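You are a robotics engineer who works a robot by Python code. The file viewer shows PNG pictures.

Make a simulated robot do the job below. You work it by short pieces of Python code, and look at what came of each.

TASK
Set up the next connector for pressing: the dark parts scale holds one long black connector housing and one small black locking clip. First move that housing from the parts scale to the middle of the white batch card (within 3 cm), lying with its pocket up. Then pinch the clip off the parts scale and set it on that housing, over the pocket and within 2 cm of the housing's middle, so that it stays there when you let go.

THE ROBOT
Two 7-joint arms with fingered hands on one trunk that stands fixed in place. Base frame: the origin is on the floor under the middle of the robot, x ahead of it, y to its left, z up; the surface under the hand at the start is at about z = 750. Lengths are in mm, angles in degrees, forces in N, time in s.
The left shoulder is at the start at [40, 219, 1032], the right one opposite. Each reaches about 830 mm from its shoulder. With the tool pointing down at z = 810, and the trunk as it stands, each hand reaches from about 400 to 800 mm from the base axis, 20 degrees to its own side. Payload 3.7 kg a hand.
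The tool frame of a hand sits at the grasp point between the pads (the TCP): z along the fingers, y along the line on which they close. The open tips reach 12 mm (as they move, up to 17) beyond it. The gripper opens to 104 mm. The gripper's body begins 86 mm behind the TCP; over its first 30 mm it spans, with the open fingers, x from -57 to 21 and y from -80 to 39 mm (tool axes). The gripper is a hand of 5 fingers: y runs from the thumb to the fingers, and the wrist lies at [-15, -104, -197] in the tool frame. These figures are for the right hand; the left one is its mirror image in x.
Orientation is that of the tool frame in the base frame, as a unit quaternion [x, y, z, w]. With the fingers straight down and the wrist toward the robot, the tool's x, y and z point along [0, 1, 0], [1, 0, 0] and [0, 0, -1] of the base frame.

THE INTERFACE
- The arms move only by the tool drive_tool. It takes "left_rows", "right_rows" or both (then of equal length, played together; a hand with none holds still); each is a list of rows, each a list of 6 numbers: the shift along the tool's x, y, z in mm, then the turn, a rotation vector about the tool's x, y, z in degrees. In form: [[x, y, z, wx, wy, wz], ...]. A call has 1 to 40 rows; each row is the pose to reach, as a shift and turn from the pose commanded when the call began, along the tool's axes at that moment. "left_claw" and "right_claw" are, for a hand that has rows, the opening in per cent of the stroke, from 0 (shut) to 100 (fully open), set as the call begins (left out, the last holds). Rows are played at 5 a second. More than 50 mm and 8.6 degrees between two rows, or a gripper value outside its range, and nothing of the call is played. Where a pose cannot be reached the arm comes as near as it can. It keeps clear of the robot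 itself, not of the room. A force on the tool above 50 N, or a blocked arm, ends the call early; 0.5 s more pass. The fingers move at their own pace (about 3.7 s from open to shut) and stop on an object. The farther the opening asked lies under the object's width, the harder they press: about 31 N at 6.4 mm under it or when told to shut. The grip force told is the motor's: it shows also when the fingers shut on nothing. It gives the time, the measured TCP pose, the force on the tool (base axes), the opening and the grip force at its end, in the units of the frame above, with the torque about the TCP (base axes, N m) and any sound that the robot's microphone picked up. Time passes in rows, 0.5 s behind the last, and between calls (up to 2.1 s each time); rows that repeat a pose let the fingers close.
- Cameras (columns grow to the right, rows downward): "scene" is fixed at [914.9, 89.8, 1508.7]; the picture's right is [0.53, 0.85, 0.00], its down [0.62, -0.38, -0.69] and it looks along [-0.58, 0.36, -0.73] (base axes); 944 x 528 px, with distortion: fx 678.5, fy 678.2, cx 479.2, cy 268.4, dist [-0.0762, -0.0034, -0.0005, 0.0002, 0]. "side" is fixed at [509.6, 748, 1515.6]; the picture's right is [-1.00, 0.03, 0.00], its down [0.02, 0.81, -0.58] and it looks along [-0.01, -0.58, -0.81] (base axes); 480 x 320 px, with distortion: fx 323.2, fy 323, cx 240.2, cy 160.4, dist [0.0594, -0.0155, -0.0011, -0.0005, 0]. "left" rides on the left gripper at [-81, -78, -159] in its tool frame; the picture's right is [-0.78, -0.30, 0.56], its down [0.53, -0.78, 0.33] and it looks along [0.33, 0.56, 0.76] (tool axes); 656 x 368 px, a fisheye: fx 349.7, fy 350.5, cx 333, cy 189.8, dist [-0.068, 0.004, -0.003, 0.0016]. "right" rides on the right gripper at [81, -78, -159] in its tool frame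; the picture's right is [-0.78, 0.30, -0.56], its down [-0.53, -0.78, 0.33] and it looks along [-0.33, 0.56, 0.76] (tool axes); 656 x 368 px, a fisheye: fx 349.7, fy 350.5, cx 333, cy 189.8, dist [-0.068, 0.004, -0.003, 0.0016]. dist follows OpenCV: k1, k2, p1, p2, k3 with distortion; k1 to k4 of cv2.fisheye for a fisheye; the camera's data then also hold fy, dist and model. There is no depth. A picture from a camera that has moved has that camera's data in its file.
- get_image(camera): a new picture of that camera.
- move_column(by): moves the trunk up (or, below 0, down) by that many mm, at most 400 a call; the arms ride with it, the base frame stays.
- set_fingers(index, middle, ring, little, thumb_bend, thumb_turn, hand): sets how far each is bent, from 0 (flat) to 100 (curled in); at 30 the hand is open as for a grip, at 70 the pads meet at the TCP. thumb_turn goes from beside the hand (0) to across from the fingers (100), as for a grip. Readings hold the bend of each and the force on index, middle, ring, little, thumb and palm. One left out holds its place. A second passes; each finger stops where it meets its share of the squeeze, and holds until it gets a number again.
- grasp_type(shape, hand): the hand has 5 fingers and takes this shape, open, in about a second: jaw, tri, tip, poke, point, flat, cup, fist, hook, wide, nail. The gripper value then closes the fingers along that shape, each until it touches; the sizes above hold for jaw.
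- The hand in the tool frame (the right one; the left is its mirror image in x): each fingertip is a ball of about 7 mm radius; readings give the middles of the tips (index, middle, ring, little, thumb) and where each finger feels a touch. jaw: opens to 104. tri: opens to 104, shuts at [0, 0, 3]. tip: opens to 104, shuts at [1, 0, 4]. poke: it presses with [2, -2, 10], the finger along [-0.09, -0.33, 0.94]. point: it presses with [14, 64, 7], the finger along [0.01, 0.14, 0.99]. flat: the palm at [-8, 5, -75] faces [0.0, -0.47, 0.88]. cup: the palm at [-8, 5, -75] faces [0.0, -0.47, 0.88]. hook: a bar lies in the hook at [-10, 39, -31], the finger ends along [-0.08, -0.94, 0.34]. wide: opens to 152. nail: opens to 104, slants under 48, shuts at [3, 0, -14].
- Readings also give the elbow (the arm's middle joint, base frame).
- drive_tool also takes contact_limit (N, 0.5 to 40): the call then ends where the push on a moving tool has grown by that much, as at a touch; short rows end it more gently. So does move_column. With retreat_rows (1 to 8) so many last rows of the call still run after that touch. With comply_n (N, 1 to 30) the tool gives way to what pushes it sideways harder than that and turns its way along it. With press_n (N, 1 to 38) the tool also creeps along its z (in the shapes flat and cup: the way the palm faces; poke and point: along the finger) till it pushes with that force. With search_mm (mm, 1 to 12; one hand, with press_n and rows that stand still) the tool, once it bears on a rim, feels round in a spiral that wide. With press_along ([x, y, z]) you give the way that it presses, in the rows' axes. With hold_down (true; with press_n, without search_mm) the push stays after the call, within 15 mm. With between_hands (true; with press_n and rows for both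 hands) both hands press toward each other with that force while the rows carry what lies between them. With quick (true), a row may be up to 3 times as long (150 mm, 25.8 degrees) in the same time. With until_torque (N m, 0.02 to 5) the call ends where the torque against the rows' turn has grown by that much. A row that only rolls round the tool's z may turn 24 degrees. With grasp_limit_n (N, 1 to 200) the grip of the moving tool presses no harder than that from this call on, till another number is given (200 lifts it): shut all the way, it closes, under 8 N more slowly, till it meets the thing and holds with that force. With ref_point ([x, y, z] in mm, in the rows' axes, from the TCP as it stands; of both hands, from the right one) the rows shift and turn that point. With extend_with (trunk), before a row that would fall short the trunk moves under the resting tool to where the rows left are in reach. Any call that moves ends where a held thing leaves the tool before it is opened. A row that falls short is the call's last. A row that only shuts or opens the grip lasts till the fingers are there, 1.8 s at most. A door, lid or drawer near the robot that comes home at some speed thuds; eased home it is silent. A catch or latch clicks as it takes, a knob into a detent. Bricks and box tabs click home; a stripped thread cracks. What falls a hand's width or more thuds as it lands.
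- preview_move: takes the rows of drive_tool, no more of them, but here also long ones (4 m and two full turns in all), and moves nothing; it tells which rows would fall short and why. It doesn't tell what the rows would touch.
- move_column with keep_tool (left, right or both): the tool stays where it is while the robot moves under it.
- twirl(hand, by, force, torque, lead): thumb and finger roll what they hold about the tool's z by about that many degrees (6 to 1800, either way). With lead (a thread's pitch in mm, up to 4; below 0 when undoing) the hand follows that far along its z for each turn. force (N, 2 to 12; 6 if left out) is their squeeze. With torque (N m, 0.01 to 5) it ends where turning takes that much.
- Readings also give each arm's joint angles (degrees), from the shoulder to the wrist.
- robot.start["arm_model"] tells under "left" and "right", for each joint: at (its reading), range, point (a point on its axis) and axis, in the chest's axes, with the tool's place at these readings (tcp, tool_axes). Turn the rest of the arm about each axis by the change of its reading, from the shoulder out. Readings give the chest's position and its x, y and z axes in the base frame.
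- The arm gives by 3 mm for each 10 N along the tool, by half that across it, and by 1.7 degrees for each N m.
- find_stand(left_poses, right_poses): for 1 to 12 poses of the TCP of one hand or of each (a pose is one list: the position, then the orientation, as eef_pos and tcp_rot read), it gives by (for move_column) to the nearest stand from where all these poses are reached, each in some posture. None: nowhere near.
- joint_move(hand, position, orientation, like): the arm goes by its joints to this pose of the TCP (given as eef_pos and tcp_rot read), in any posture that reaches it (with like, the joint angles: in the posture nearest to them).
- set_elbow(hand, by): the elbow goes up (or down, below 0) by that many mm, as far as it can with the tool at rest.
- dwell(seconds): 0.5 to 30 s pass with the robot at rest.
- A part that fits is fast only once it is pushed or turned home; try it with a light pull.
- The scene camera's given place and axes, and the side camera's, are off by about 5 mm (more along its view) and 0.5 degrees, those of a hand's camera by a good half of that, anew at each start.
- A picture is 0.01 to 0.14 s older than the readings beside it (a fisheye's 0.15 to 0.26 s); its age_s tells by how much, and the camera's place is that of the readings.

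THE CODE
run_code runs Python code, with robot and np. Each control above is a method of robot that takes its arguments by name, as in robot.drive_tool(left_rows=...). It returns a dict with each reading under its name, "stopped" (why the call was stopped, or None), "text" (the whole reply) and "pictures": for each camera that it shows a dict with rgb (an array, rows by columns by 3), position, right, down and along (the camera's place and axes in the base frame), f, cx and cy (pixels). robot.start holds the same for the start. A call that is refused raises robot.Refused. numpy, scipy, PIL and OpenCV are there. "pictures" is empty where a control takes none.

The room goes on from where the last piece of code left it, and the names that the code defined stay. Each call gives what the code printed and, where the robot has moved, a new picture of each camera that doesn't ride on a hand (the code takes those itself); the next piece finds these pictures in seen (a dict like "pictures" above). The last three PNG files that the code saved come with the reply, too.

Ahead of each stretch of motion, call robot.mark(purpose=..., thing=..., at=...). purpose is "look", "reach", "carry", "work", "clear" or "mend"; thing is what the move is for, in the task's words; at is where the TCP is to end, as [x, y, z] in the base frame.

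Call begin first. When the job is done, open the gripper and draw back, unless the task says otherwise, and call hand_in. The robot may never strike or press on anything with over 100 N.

Request:
begin()

```text
The code runs in /workdir/runs/start0.
time: 0.0
left_eef_pos: [339.6, 479.2, 1052.4]
left_tcp_rot: [0.707, 0.708, 0.0, 0.0]
left_force: [0.2, 0.2, 0.2]
left_wrist_torque: [0.03, -0.02, -0.01]
left_grip_width: 103.6
left_grasp_force: 0.0
left_shape: jaw
left_bend: [30.0, 30.0, 30.0, 30.0, 30.0, 97.0]
left_finger forces: [0.1, 0.1, 0.1, 0.0, 0.0, 0.0]
left_fingertips: [[-5.2, 58.1, 2.8], [11.7, 58.6, 3.6], [28.7, 59.5, -0.5], [43.5, 57.0, -19.1], [0.1, -58.5, 1.4]]
left_joint angles: [46.0, 112.6, -17.9, 105.6, 109.8, -76.9, 7.9]
left_elbow: [-30.7, 514.5, 1127.7]
right_eef_pos: [458.1, 27.4, 1015.2]
right_tcp_rot: [0.707, 0.707, -0.001, 0.0]
right_force: [0.3, -0.1, -0.5]
right_wrist_torque: [0.0, -0.01, 0.0]
right_grip_width: 103.7
right_grasp_force: 0.1
right_shape: jaw
right_bend: [30.0, 30.0, 30.0, 30.0, 30.0, 97.0]
right_finger forces: [0.1, 0.1, 0.0, 0.1, 0.0, 0.0]
right_fingertips: [[6.5, 57.8, 2.3], [-11.5, 59.6, 2.9], [-27.7, 59.1, -0.2], [-42.3, 57.3, -18.7], [0.2, -59.3, 1.5]]
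right_joint angles: [115.3, 14.0, -84.4, 98.6, -100.9, 94.4, -96.3]
right_elbow: [321.4, -276.3, 1167.3]
trunk travel left (down, up): [-269.0, 202.0]
chest position: [0.5, 3.7, 1031.6]
chest axes: [[1.0, -0.0002, -0.0004], [0.0002, 1.0, -0.0021], [0.0004, 0.0021, 1.0]]
at 0 s; pictures: scene, side
```

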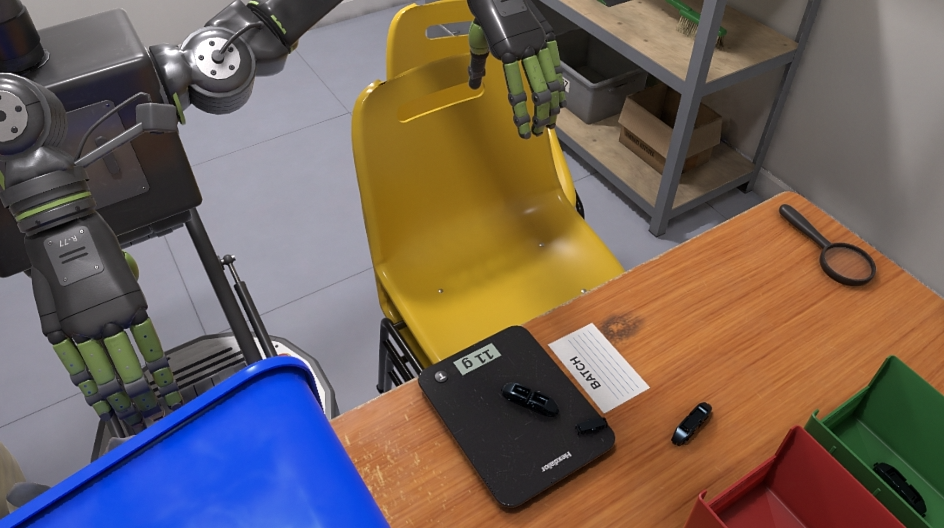

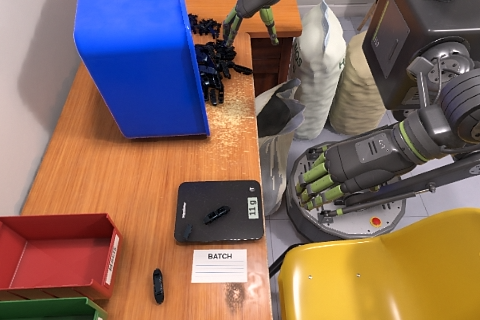

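```python
import cv2, numpy as np
from PIL import Image
print(robot.start.keys())
pics = robot.start['pictures']
for k,v in pics.items():
    print(k, {a:b for a,b in v.items() if a!='rgb'})
def crop(p, x0,y0,x1,y1,s,name,gam=1.0):
    im = p['rgb'][y0:y1,x0:x1]
    im = cv2.resize(im,None,fx=s,fy=s,interpolation=cv2.INTER_CUBIC)
    im = (255*(im/255.)**gam).astype(np.uint8)
    Image.fromarray(im).save(name)
crop(pics['scene'],480,350,640,460,7,'a.png',0.6)
crop(pics['side'],165,170,275,290,8,'b.png',0.6)
print(robot.start['arm_model'])
```

```text
dict_keys(['stopped', 'text', 'time', 'left_eef_pos', 'left_tcp_rot', 'left_force', 'left_wrist_torque', 'left_grip_width', 'left_grasp_force', 'left_shape', 'left_bend', 'left_finger forces', 'left_fingertips', 'left_joint angles', 'left_elbow', 'right_eef_pos', 'right_tcp_rot', 'right_force', 'right_wrist_torque', 'right_grip_width', 'right_grasp_force', 'right_shape', 'right_bend', 'right_finger forces', 'right_fingertips', 'right_joint angles', 'right_elbow', 'trunk travel left (down, up)', 'chest position', 'chest axes', 'pictures', 'arm_model'])
scene {'position': array([ 914.9,   89.8, 1508.7]), 'right': array([0.5283, 0.8491, 0.    ]), 'down': array([ 0.6173, -0.3841, -0.6866]), 'along': array([-0.583 ,  0.3628, -0.727 ]), 'f': 678.5, 'cx': 479.2, 'cy': 268.4, 'fy': 678.2, 'dist': array([-0.0762, -0.0034, -0.0005,  0.0002,  0.    ]), 'model': 'radial', 'age_s': 0.092}
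right {'position': array([ 379.3,  108.8, 1174.9]), 'right': array([ 0.2957, -0.7757,  0.5576]), 'down': array([-0.7776, -0.5345, -0.331 ]), 'along': array([ 0.5549, -0.3358, -0.7612]), 'f': 349.7, 'cx': 333.0, 'cy': 189.8, 'fy': 350.5, 'dist': array([-0.068 ,  0.004 , -0.003 ,  0.0016]), 'model': 'fisheye', 'age_s': 0.226}
left {'position': array([ 262.2,  399.3, 1209.8]), 'right': array([-0.297 , -0.7759, -0.5566]), 'down': array([-0.7769,  0.5352, -0.3316]), 'along': array([ 0.5552,  0.3338, -0.7617]), 'f': 349.7, 'cx': 333.0, 'cy': 189.8, 'fy': 350.5, 'dist': array([-0.068 ,  0.004 , -0.003 ,  0.0016]), 'model': 'fisheye', 'age_s': 0.166}
side {'position': array([ 509.6,  748. , 1515.6]), 'right': array([-0.9997,  0.0256,  0.    ]), 'down': array([ 0.0209,  0.8138, -0.5808]), 'along': array([-0.0149, -0.5806, -0.8141]), 'f': 323.2, 'cx': 240.2, 'cy': 160.4, 'fy': 323.0, 'dist': array([ 0.0594, -0.0155, -0.0011, -0.0005,  0.    ]), 'model': 'radial', 'age_s': 0.08}
{'left': {'at': [46.05, 112.59, -17.86, 105.61, 109.76, -76.85, 7.91], 'range': [[-66.0, 170.0], [-23.0, 147.0], [-147.0, 147.0], [2.0, 144.0], [-164.0, 164.0], [-115.0, 115.0], [-172.0, 172.0]], 'point': [[39.6, 148.4, 0.9], [39.6, 217.0, 1.1], [13.2, 304.8, 26.6], [-30.9, 512.0, 96.0], [53.4, 517.7, 141.2], [233.9, 490.7, 220.6], [267.1, 490.8, 176.7]], 'axis': [[0.0, -1.0, -0.0021], [0.6938, -0.0015, 0.7202], [0.2767, -0.9227, -0.2685], [0.42, 0.3674, -0.8298], [-0.9069, 0.1357, -0.3989], [-0.11, -0.9901, -0.0867], [-0.6024, -0.003, 0.7982]], 'slides': [False, False, False, False, False, False, False], 'tcp': [338.5, 476.4, 23.4], 'tool_axes': [[0.0001, 1.0, 0.0038], [1.0, -0.0001, 0.0007], [0.0007, 0.0038, -1.0]]}, 'right': {'at': [115.27, 14.04, -84.37, 98.59, -100.88, 94.36, -96.33], 'range': [[-66.0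, 170.0], [-23.0, 147.0], [-147.0, 147.0], [2.0, 144.0], [-164.0, 164.0], [-115.0, 115.0], [-172.0, 172.0]], 'point': [[39.6, -152.8, 0.3], [39.6, -221.3, 0.1], [123.0, -244.5, 39.5], [321.3, -279.2, 135.3], [343.3, -188.4, 156.2], [351.9, 8.9, 182.1], [385.0, 9.0, 138.2]], 'axis': [[0.0, -1.0, -0.0021], [0.4272, 0.0019, -0.9042], [0.8772, -0.2435, 0.4139], [-0.4466, -0.097, 0.8894], [0.0434, 0.9906, 0.1299], [-0.7933, 0.1132, -0.5982], [0.6022, 0.0016, -0.7983]], 'slides': [False, False, False, False, False, False, False], 'tcp': [456.5, 24.3, -15.0], 'tool_axes': [[0.0014, 1.0, 0.0031], [1.0, -0.0014, 0.0005], [0.0005, 0.0031, -1.0]]}}
at 0 s; pictures: a.png, b.png
```

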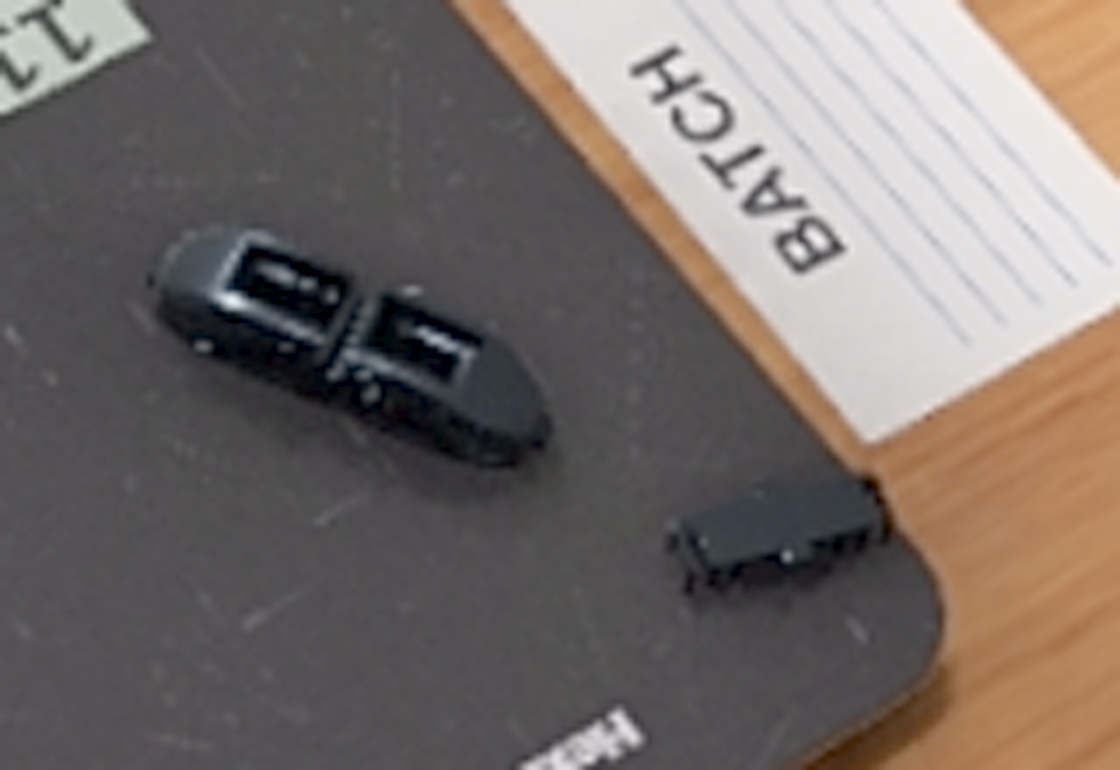

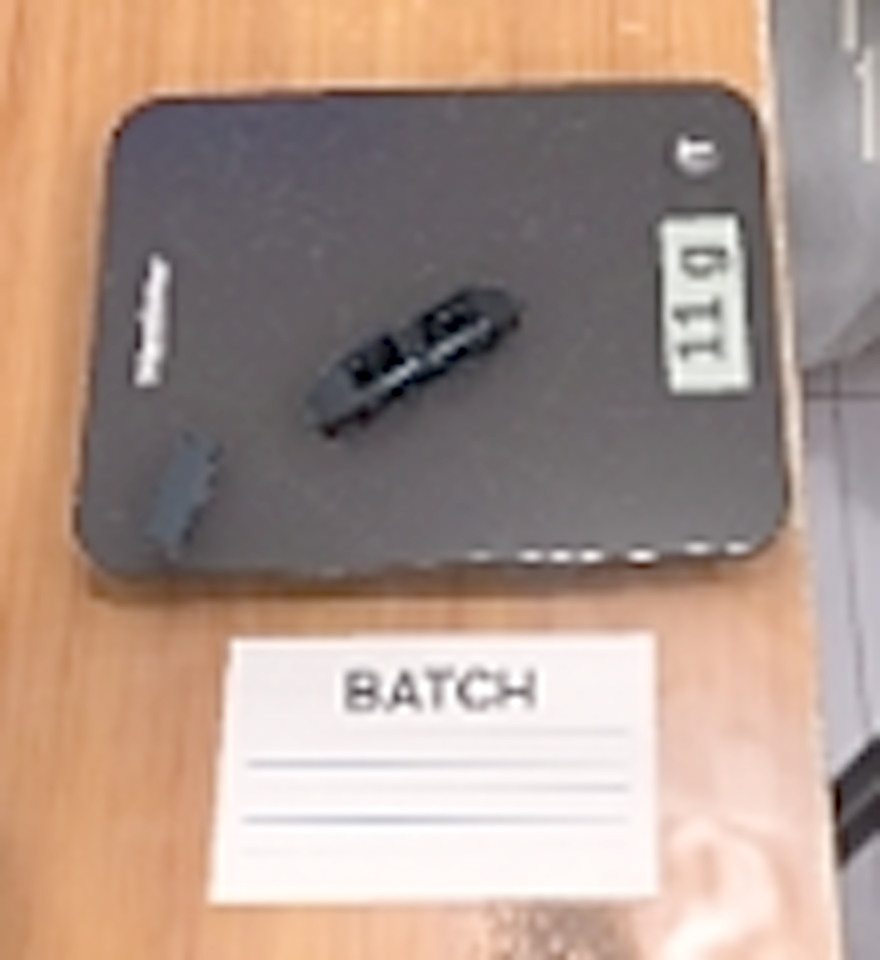

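```python
from scipy.spatial.transform import Rotation as R
def Kof(p): return np.array([[p['f'],0,p['cx']],[0,p.get('fy',p['f']),p['cy']],[0,0,1.]])
def Rof(p):
    M=np.array([p['right'],p['down'],p['along']]).T
    u,s,vt=np.linalg.svd(M); return u@vt
def ray(p,uv):
    pt=np.array([[uv]],float)
    if p['model']=='fisheye':
        n=cv2.fisheye.undistortPoints(pt,Kof(p),np.array(p['dist'],float))[0,0]
    else:
        n=cv2.undistortPoints(pt,Kof(p),np.array(p['dist'],float))[0,0]
    d=Rof(p)@np.array([n[0],n[1],1.]); return np.array(p['position'],float), d/np.linalg.norm(d)
def onz(p,uv,z):
    o,d=ray(p,uv); return o+d*(z-o[2])/d[2]
def proj(p,X):
    X=np.atleast_2d(np.array(X,float)); c=(X-p['position'])@Rof(p)
    if p['model']=='fisheye':
        u,_=cv2.fisheye.projectPoints(c[:,None,:],np.zeros(3),np.zeros(3),Kof(p),np.array(p['dist'],float))
    else:
        u,_=cv2.projectPoints(c[:,None,:],np.zeros(3),np.zeros(3),Kof(p),np.array(p['dist'],float))
    return u[:,0,:]
def tri(*pu):
    A=np.zeros((3,3));b=np.zeros(3);rs=[ray(p,u) for p,u in pu]
    for o,d in rs:
        M=np.eye(3)-np.outer(d,d);A+=M;b+=M@o
    X=np.linalg.solve(A,b)
    return X,[round(float(np.linalg.norm(np.cross(X-o,d))),1) for o,d in rs]
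def avg(cam,n=6):
    ims=[]
    for i in range(n):
        r=robot.get_image(camera=cam)
        p=r['pictures'][cam] if 'pictures' in r else r
        ims.append(p['rgb'].astype(float))
    p=dict(p);p['rgb']=np.clip(np.mean(ims,0),0,255).astype(np.uint8);return p
np.set_printoptions(precision=2,suppress=True)
S0=avg('scene');D0=avg('side');L0=avg('left');R0=avg('right')
sc=lambda x,y:((x+.5)/7-.5+480,(y+.5)/7-.5+350)
sd=lambda x,y:((x+.5)/8-.5+165,(y+.5)/8-.5+170)
crop(S0,400,300,730,528,3,'a.png',0.7)
Image.fromarray(np.vstack([L0['rgb'],R0['rgb']])).resize((1312,1472)).save('b.png')
for a,b in [((604,413),sd(231,638)),((649.5,387),sd(209,903)),((592.5,323),sd(658,896)),((548,344.5),sd(652,633))]:
    print(tri((S0,a),(D0,b)), onz(S0,a,750), onz(D0,b,750))
print('housing',tri((S0,sc(355,315)),(D0,sd(412,340))))
print('clip',tri((S0,sc(785,520)),(D0,sd(185,490))))
print('btn',tri((S0,(441,376.5)),(D0,sd(697,153))))
print('logo',tri((S0,(556,463)),(D0,sd(153,320))))
```

```text
(array([613.3 , 466.01, 758.11]), [1.4, 1.4]) [608.83 469.41 750.  ] [615.56 463.76 750.  ]
(array([614.59, 541.92, 757.85]), [1.5, 1.5]) [610.14 545.86 750.  ] [616.97 540.6  750.  ]
(array([489.  , 544.34, 758.54]), [0.5, 0.5]) [483.71 549.31 750.  ] [489.18 542.32 750.  ]
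(array([487.4 , 468.47, 759.24]), [1.2, 1.2]) [481.01 472.66 750.  ] [488.1  465.75 750.  ]
housing (array([558.63, 387.16, 794.12]), [1.3, 1.3])
clip (array([626.97, 430.32, 784.12]), [0.5, 0.5])
btn (array([466.67, 312.3 , 776.45]), [1.7, 1.7])
logo (array([642.38, 367.41, 772.97]), [1.2, 1.2])
at 0 s; pictures: a.png, b.png
```

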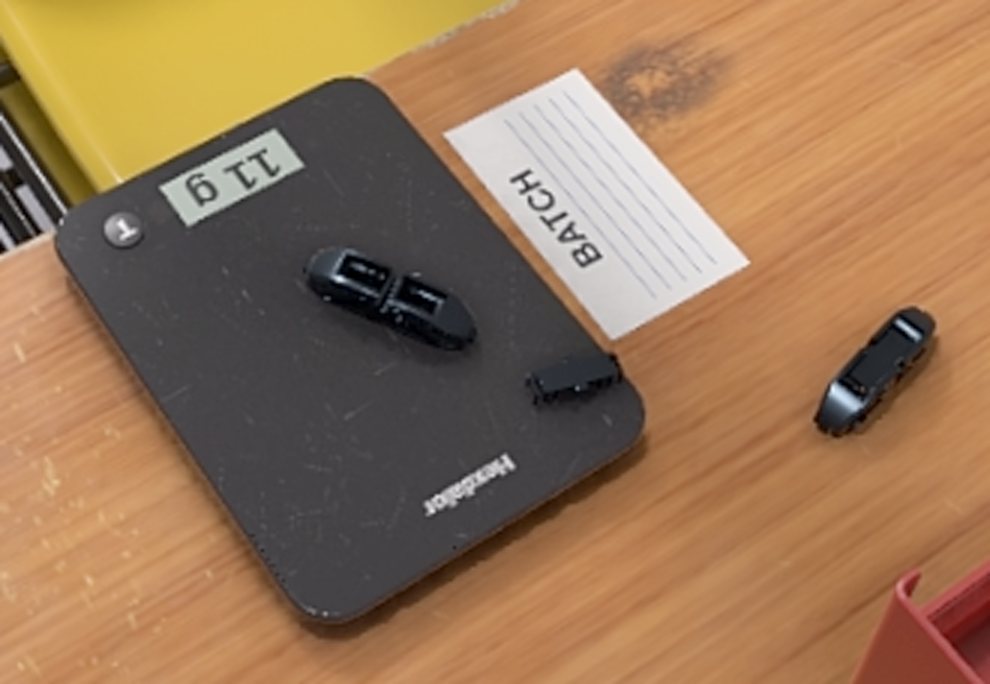

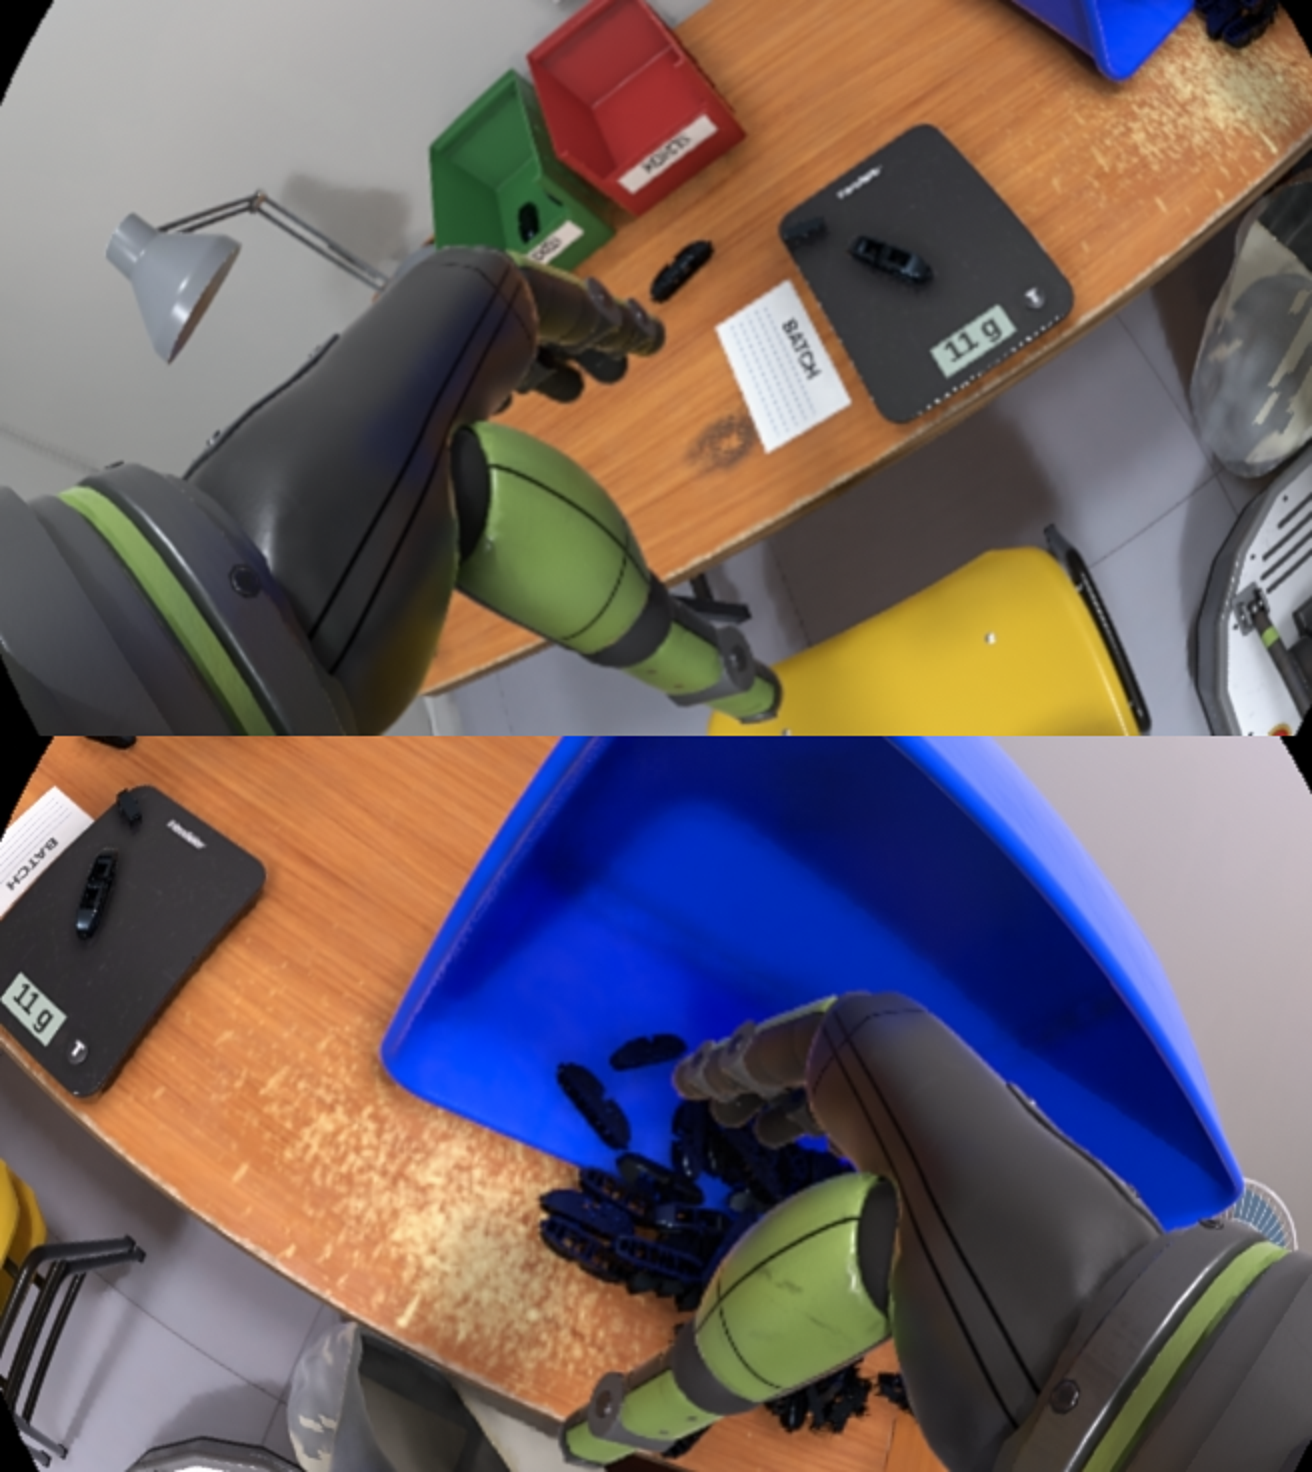

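```python
def zoom(p,c,w,h,s,gam=0.5,grid=True):
    x0=int(round(c[0]-w/2));y0=int(round(c[1]-h/2))
    M=np.array([[s,0,-x0*s],[0,s,-y0*s]],float)
    im=cv2.warpAffine(p['rgb'],M,(w*s,h*s),flags=cv2.INTER_CUBIC)
    im=np.ascontiguousarray((255*(im/255.)**gam).astype(np.uint8))
    if grid:
        for x in range((x0//10+1)*10,x0+w,10):
            cv2.line(im,((x-x0)*s,0),((x-x0)*s,8),(255,255,0),1);cv2.putText(im,str(x),((x-x0)*s-12,20),0,0.4,(255,255,0),1)
        for y in range((y0//10+1)*10,y0+h,10):
            cv2.line(im,(0,(y-y0)*s),(8,(y-y0)*s),(255,255,0),1);cv2.putText(im,str(y),(10,(y-y0)*s+4),0,0.4,(255,255,0),1)
    return im,(x0,y0,s)
def save(im,n): Image.fromarray(im).save(n)
a=zoom(S0,(530,400),70,56,10)[0];b=zoom(S0,(592,427),70,56,10)[0];c=zoom(S0,(691,423),70,56,10)[0];d=zoom(S0,(898,486),70,56,10)[0]
save(np.vstack([np.hstack([a,b]),np.hstack([c,d])]),'a.png')
save(zoom(L0,(440,145),200,170,7,0.6)[0],'b.png')
save(zoom(R0,(70,100),140,170,7,0.6)[0],'c.png')
```

```text
at 0 s; pictures: a.png, b.png, c.png
```

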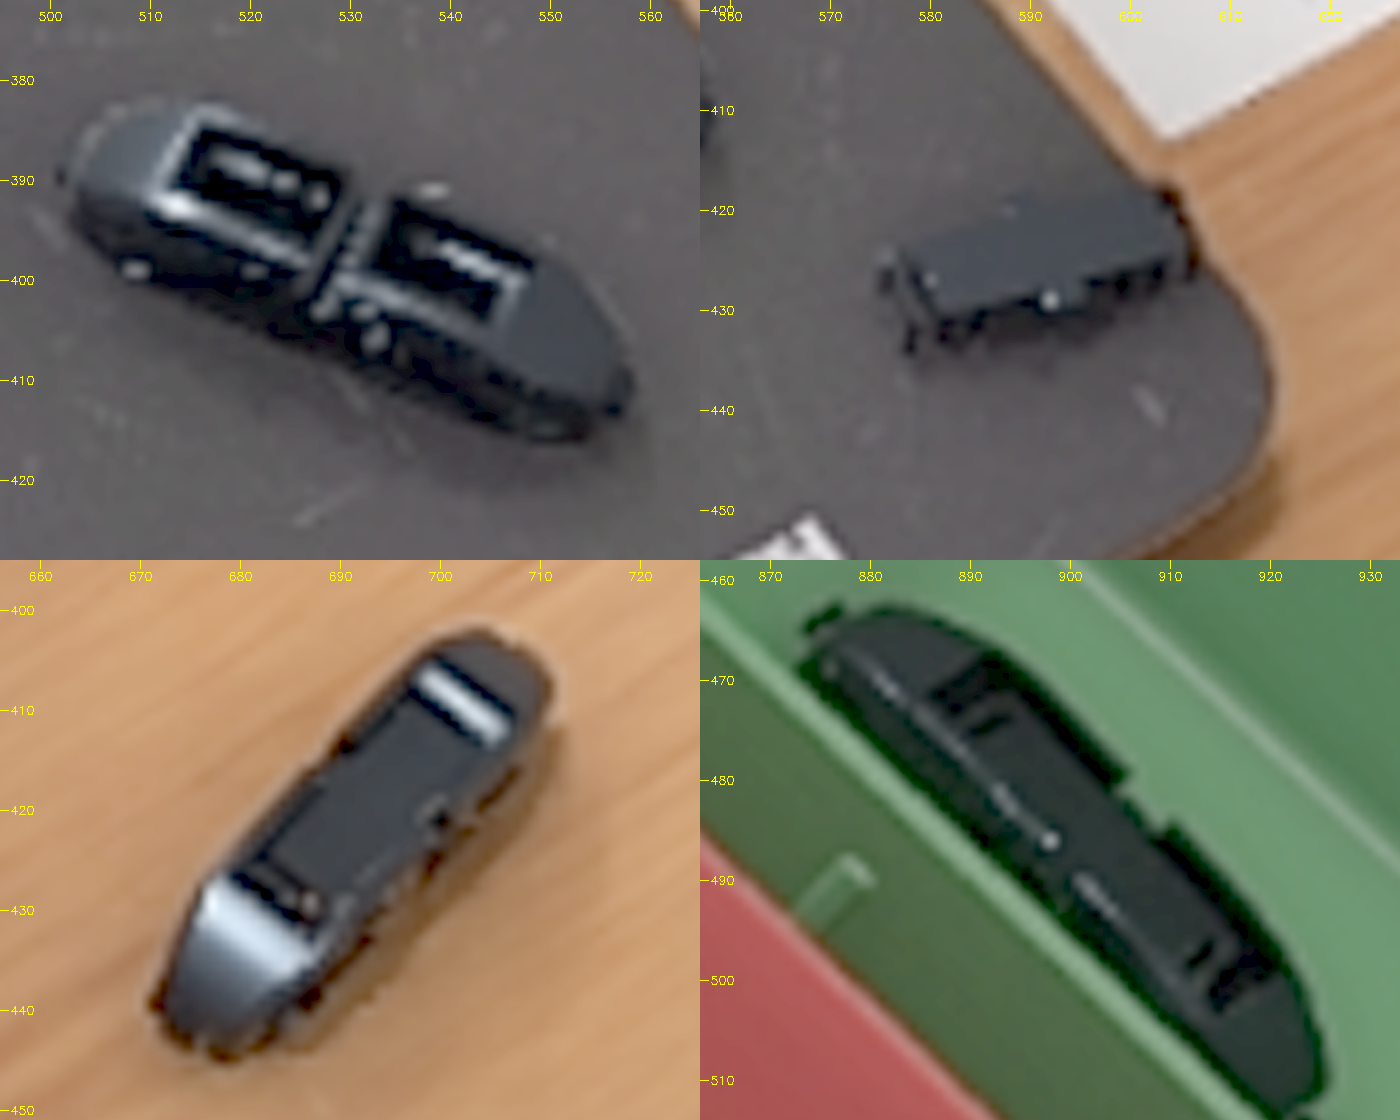

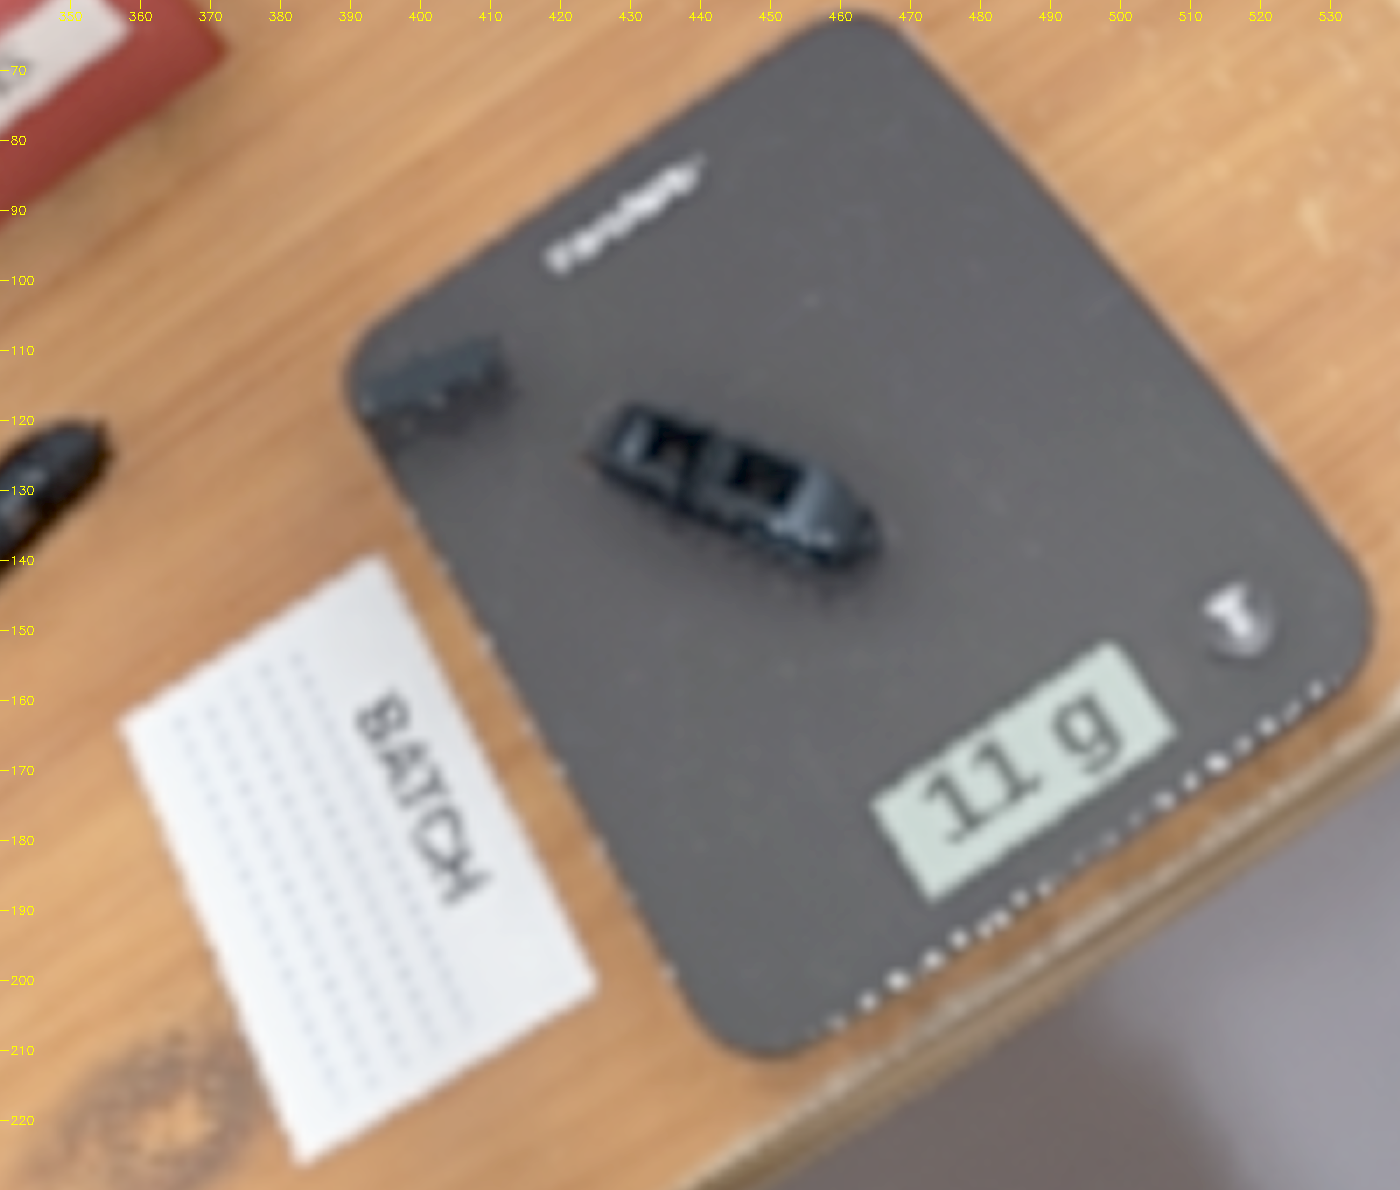

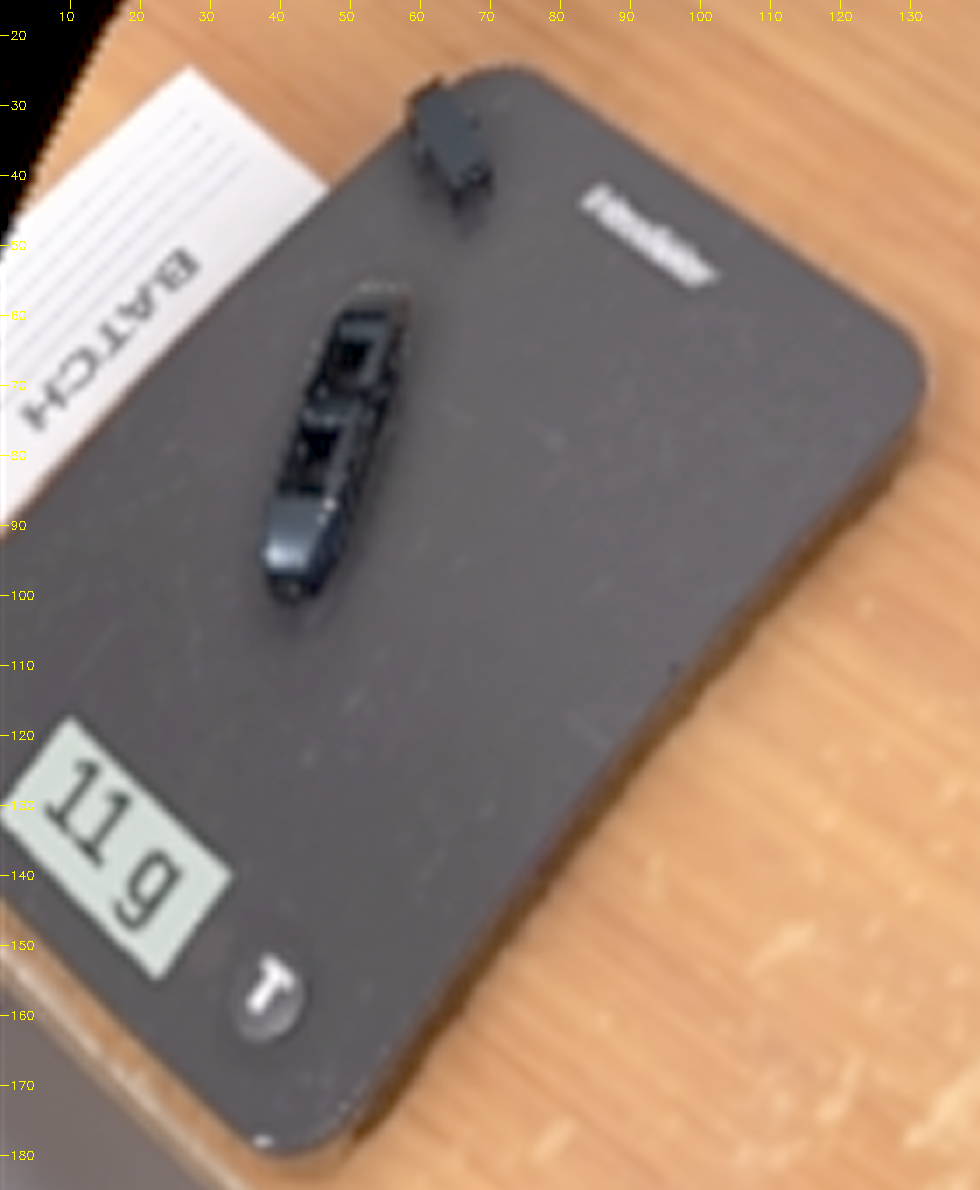

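```python
save(zoom(S0,(540,390),240,160,6,0.8)[0],'a.png')
save(zoom(D0,(220,232),100,110,10,0.8)[0],'b.png')
```

```text
at 0 s; pictures: a.png, b.png
```

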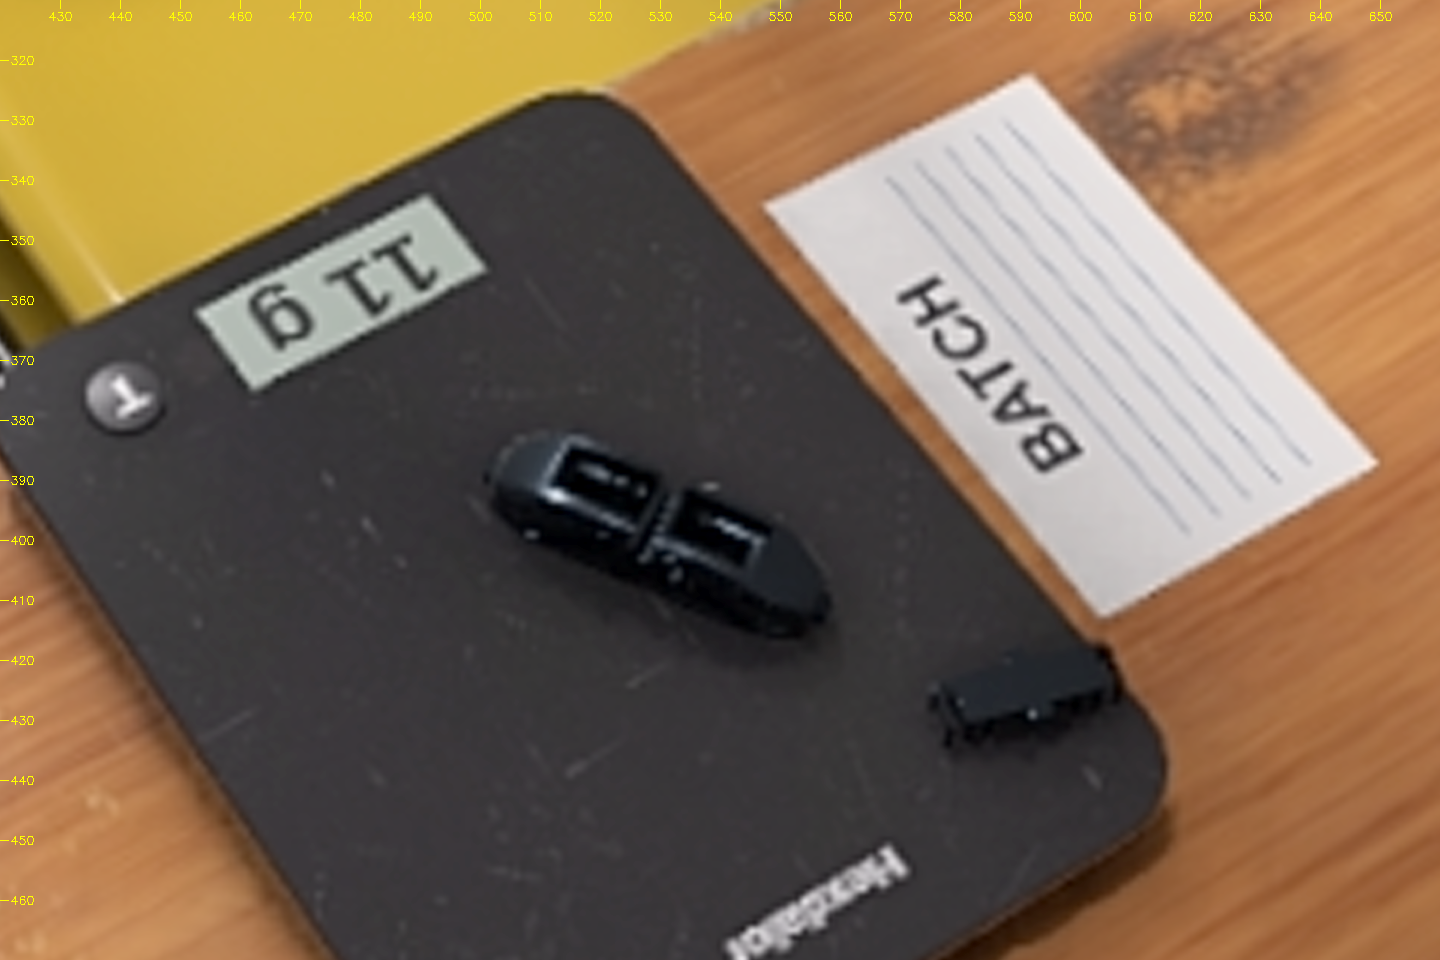

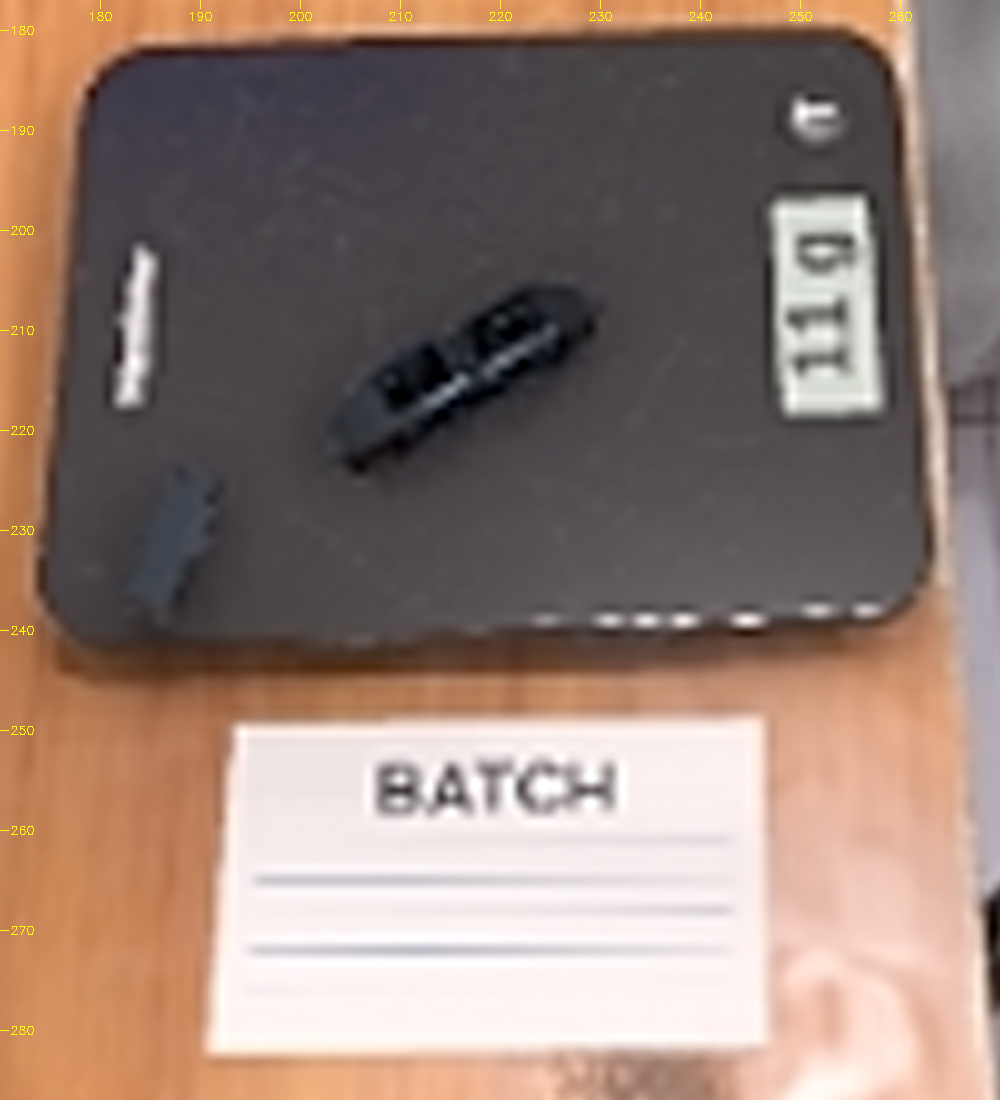

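```python
from scipy.optimize import least_squares
zs=lambda x,y:(420+x/6,310+y/6)
zd=lambda x,y:(170+x/10,177+y/10)
zl=lambda x,y:(340+x/7,60+y/7)
zr=lambda x,y:(0+x/7,15+y/7)
obs={
'c1':{'S0':zs(1103,619),'D0':zd(234,723),'L0':zl(380,551)},
'c2':{'S0':zs(1379,462),'D0':zd(206,1055),'L0':zl(117,723),'R0':zr(189,65)},
'c3':{'S0':zs(1030,72),'D0':zd(769,1046),'L0':zl(300,1168)},
'c4':{'S0':zs(763,206),'D0':zd(764,716),'L0':zl(600,989)},
'l1':{'S0':zs(489,270),'D0':zd(783,416),'L0':zl(869,804),'R0':zr(69,715)},
'l2':{'S0':zs(429,193),'D0':zd(884,413),'L0':zl(932,903)},
'l3':{'S0':zs(194,312),'D0':zd(866,195),'L0':zl(1179,733),'R0':zr(159,981)},
'l4':{'S0':zs(253,392),'D0':zd(770,199),'L0':zl(1113,639),'R0':zr(233,877)},
'logo':{'S0':(555.7,462.5),'D0':zd(136,328),'L0':zl(624,217),'R0':zr(649,238)},
'btn':{'S0':zs(124,396),'D0':zd(817,118),'L0':zl(1238,620),'R0':zr(267,998)},
'hm':{'S0':(530.3,396.3),'D0':zd(458,352),'L0':zl(717,460),'R0':zr(334,402)},
'cm':{'S0':(591.5,424.0),'D0':zd(176,543),'L0':zl(432,375),'R0':zr(449,137)},
}
cams={'S0':S0,'D0':D0,'L0':L0,'R0':R0}
camkey={'S0':'S','D0':'D','L0':'L','R0':'R'}
def adj(p,v):
    q=dict(p);M=Rof(p);q['position']=p['position']+M@v[:3];M2=M@R.from_rotvec(np.radians(v[3:])).as_matrix()
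    q['right'],q['down'],q['along']=M2.T;return q
def ba(obs,extra=None):
    names=list(obs);X0=[tri(*[(cams[c],u) for c,u in obs[n].items()])[0] for n in names]
    ks=['S','D','L','R'];sig={'S':[4,4,6,.4,.4,.4],'D':[4,4,6,.4,.4,.4],'L':[2,2,3,.25,.25,.25],'R':[2,2,3,.25,.25,.25]}
    def f(v):
        r=[];cv={k:v[6*i:6*i+6] for i,k in enumerate(ks)}
        for k in ks:r+=list(cv[k]/sig[k])
        X=dict(zip(names,v[24:].reshape(-1,3)))
        ac={c:adj(cams[c],cv[camkey[c]]) for c in cams}
        for n in names:
            for c,u in obs[n].items(): r+=list((proj(ac[c],X[n])[0]-u)/(0.35 if n[0] in 'cl' and n[1].isdigit() else 0.7))
        for a,b in[('c1','c2'),('c1','c3'),('c1','c4'),('l1','l2'),('l1','l3'),('l1','l4'),('l1','logo')]: r.append((X[a][2]-X[b][2])/0.4)
        if extra: r+=extra(X)
        return np.array(r)
    s=least_squares(f,np.r_[np.zeros(24),np.ravel(X0)])
    print('cost',s.cost,len(s.fun))
    C=np.linalg.inv(s.jac.T@s.jac);sd_=np.sqrt(np.diag(C))[24:].reshape(-1,3)
    cv={k:s.x[6*i:6*i+6] for i,k in enumerate(ks)};X=dict(zip(names,s.x[24:].reshape(-1,3)))
    for k in cv:print(k,cv[k])
    for n,e in zip(names,sd_):print(n,X[n],e)
    return cv,X
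cv,X=ba(obs)
cv,X=ba(obs,lambda X:[(X['c1'][2]-750.5)/3])
Sa=adj(S0,cv['S']);La=adj(L0,cv['L']);Ra=adj(R0,cv['R']);Da=adj(D0,cv['D'])
def ortho(p,c,z,w=100,h=100,s=8,gam=0.5,yaw=0):
    # top view, image up = +x (turned by yaw), image left = +y
    jj,ii=np.meshgrid(np.arange(w*s),np.arange(h*s))
    a=(h/2-ii/s);b=(w/2-jj/s);cy,sy=np.cos(np.radians(yaw)),np.sin(np.radians(yaw))
    P=np.stack([c[0]+a*cy-b*sy,c[1]+a*sy+b*cy,np.full(a.shape,z,float)],-1).reshape(-1,3)
    u=proj(p,P).reshape(h*s,w*s,2).astype(np.float32)
    im=cv2.remap(p['rgb'],u[...,0],u[...,1],cv2.INTER_CUBIC)
    im=np.ascontiguousarray((255*(im/255.)**gam).astype(np.uint8))
    for k in range(-10,11):
        for m in range(-10,11):
            cv2.circle(im,(int((w/2+10*k)*s),int((h/2+10*m)*s)),3 if k==m==0 else 1,(255,0,0) if k==0 or m==0 else (255,255,0),-1)
    return im
save(np.vstack([np.hstack([ortho(p,X['hm'],X['hm'][2],90,90,7) for p in pp]) for pp in[(Sa,La),(Ra,Da)]]),'a.png')
save(np.vstack([np.hstack([ortho(p,X['cm'],X['cm'][2],60,60,10) for p in pp]) for pp in[(Sa,La),(Ra,Da)]]),'b.png')
```

```text
cost 11.25464632678439 119
S [ 0.41  2.82  3.48 -0.31  0.11  0.07]
D [ 0.36  1.76  0.74 -0.23  0.14  0.32]
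L [-0.08  0.06 -2.18 -0.09 -0.03 -0.2 ]
R [ 0.32 -0.38 -0.05 -0.01  0.03  0.12]
c1 [614.76 466.35 746.31] [2.52 2.34 4.01]
c2 [616.63 543.59 746.41] [2.58 2.65 4.02]
c3 [488.27 546.72 746.24] [2.18 2.62 4.02]
c4 [486.44 469.54 746.19] [2.12 2.3  4.01]
l1 [478.97 398.91 763.97] [2.03 2.07 3.84]
l2 [453.52 398.8  763.92] [2.   2.06 3.85]
l3 [453.87 337.01 764.04] [1.96 1.93 3.85]
l4 [478.92 337.13 764.01] [2.02 1.94 3.84]
logo [643.15 368.32 763.78] [2.63 2.13 3.84]
btn [465.77 312.79 765.12] [2.04 1.98 3.97]
hm [559.48 387.4  779.94] [2.29 2.1  3.79]
cm [628.59 430.84 772.22] [2.57 2.26 3.87]
cost 11.605902347749012 120
S [ 0.25  2.28  4.77 -0.26  0.09  0.07]
D [ 0.58  1.28  1.74 -0.18  0.16  0.32]
L [-0.21 -0.33 -2.77 -0.04 -0.04 -0.22]
R [ 0.29 -0.67 -0.72  0.02  0.    0.15]
c1 [613.86 465.68 748.99] [2.27 2.2  2.4 ]
c2 [615.7  542.64 749.09] [2.33 2.4  2.42]
c3 [487.78 545.76 748.93] [2.1  2.35 2.43]
c4 [485.96 468.86 748.86] [2.04 2.15 2.42]
l1 [478.53 398.5  766.49] [1.96 2.   2.37]
l2 [453.16 398.4  766.45] [1.95 1.99 2.38]
l3 [453.53 336.82 766.56] [1.92 1.91 2.39]
l4 [478.49 336.94 766.53] [1.95 1.92 2.38]
logo [642.16 368.02 766.3 ] [2.35 2.1  2.38]
btn [465.38 312.68 767.62] [1.99 1.97 2.6 ]
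hm [558.78 387.03 782.37] [2.13 2.05 2.44]
cm [627.65 430.32 774.7 ] [2.31 2.17 2.48]
at 0 s; pictures: a.png, b.png
```

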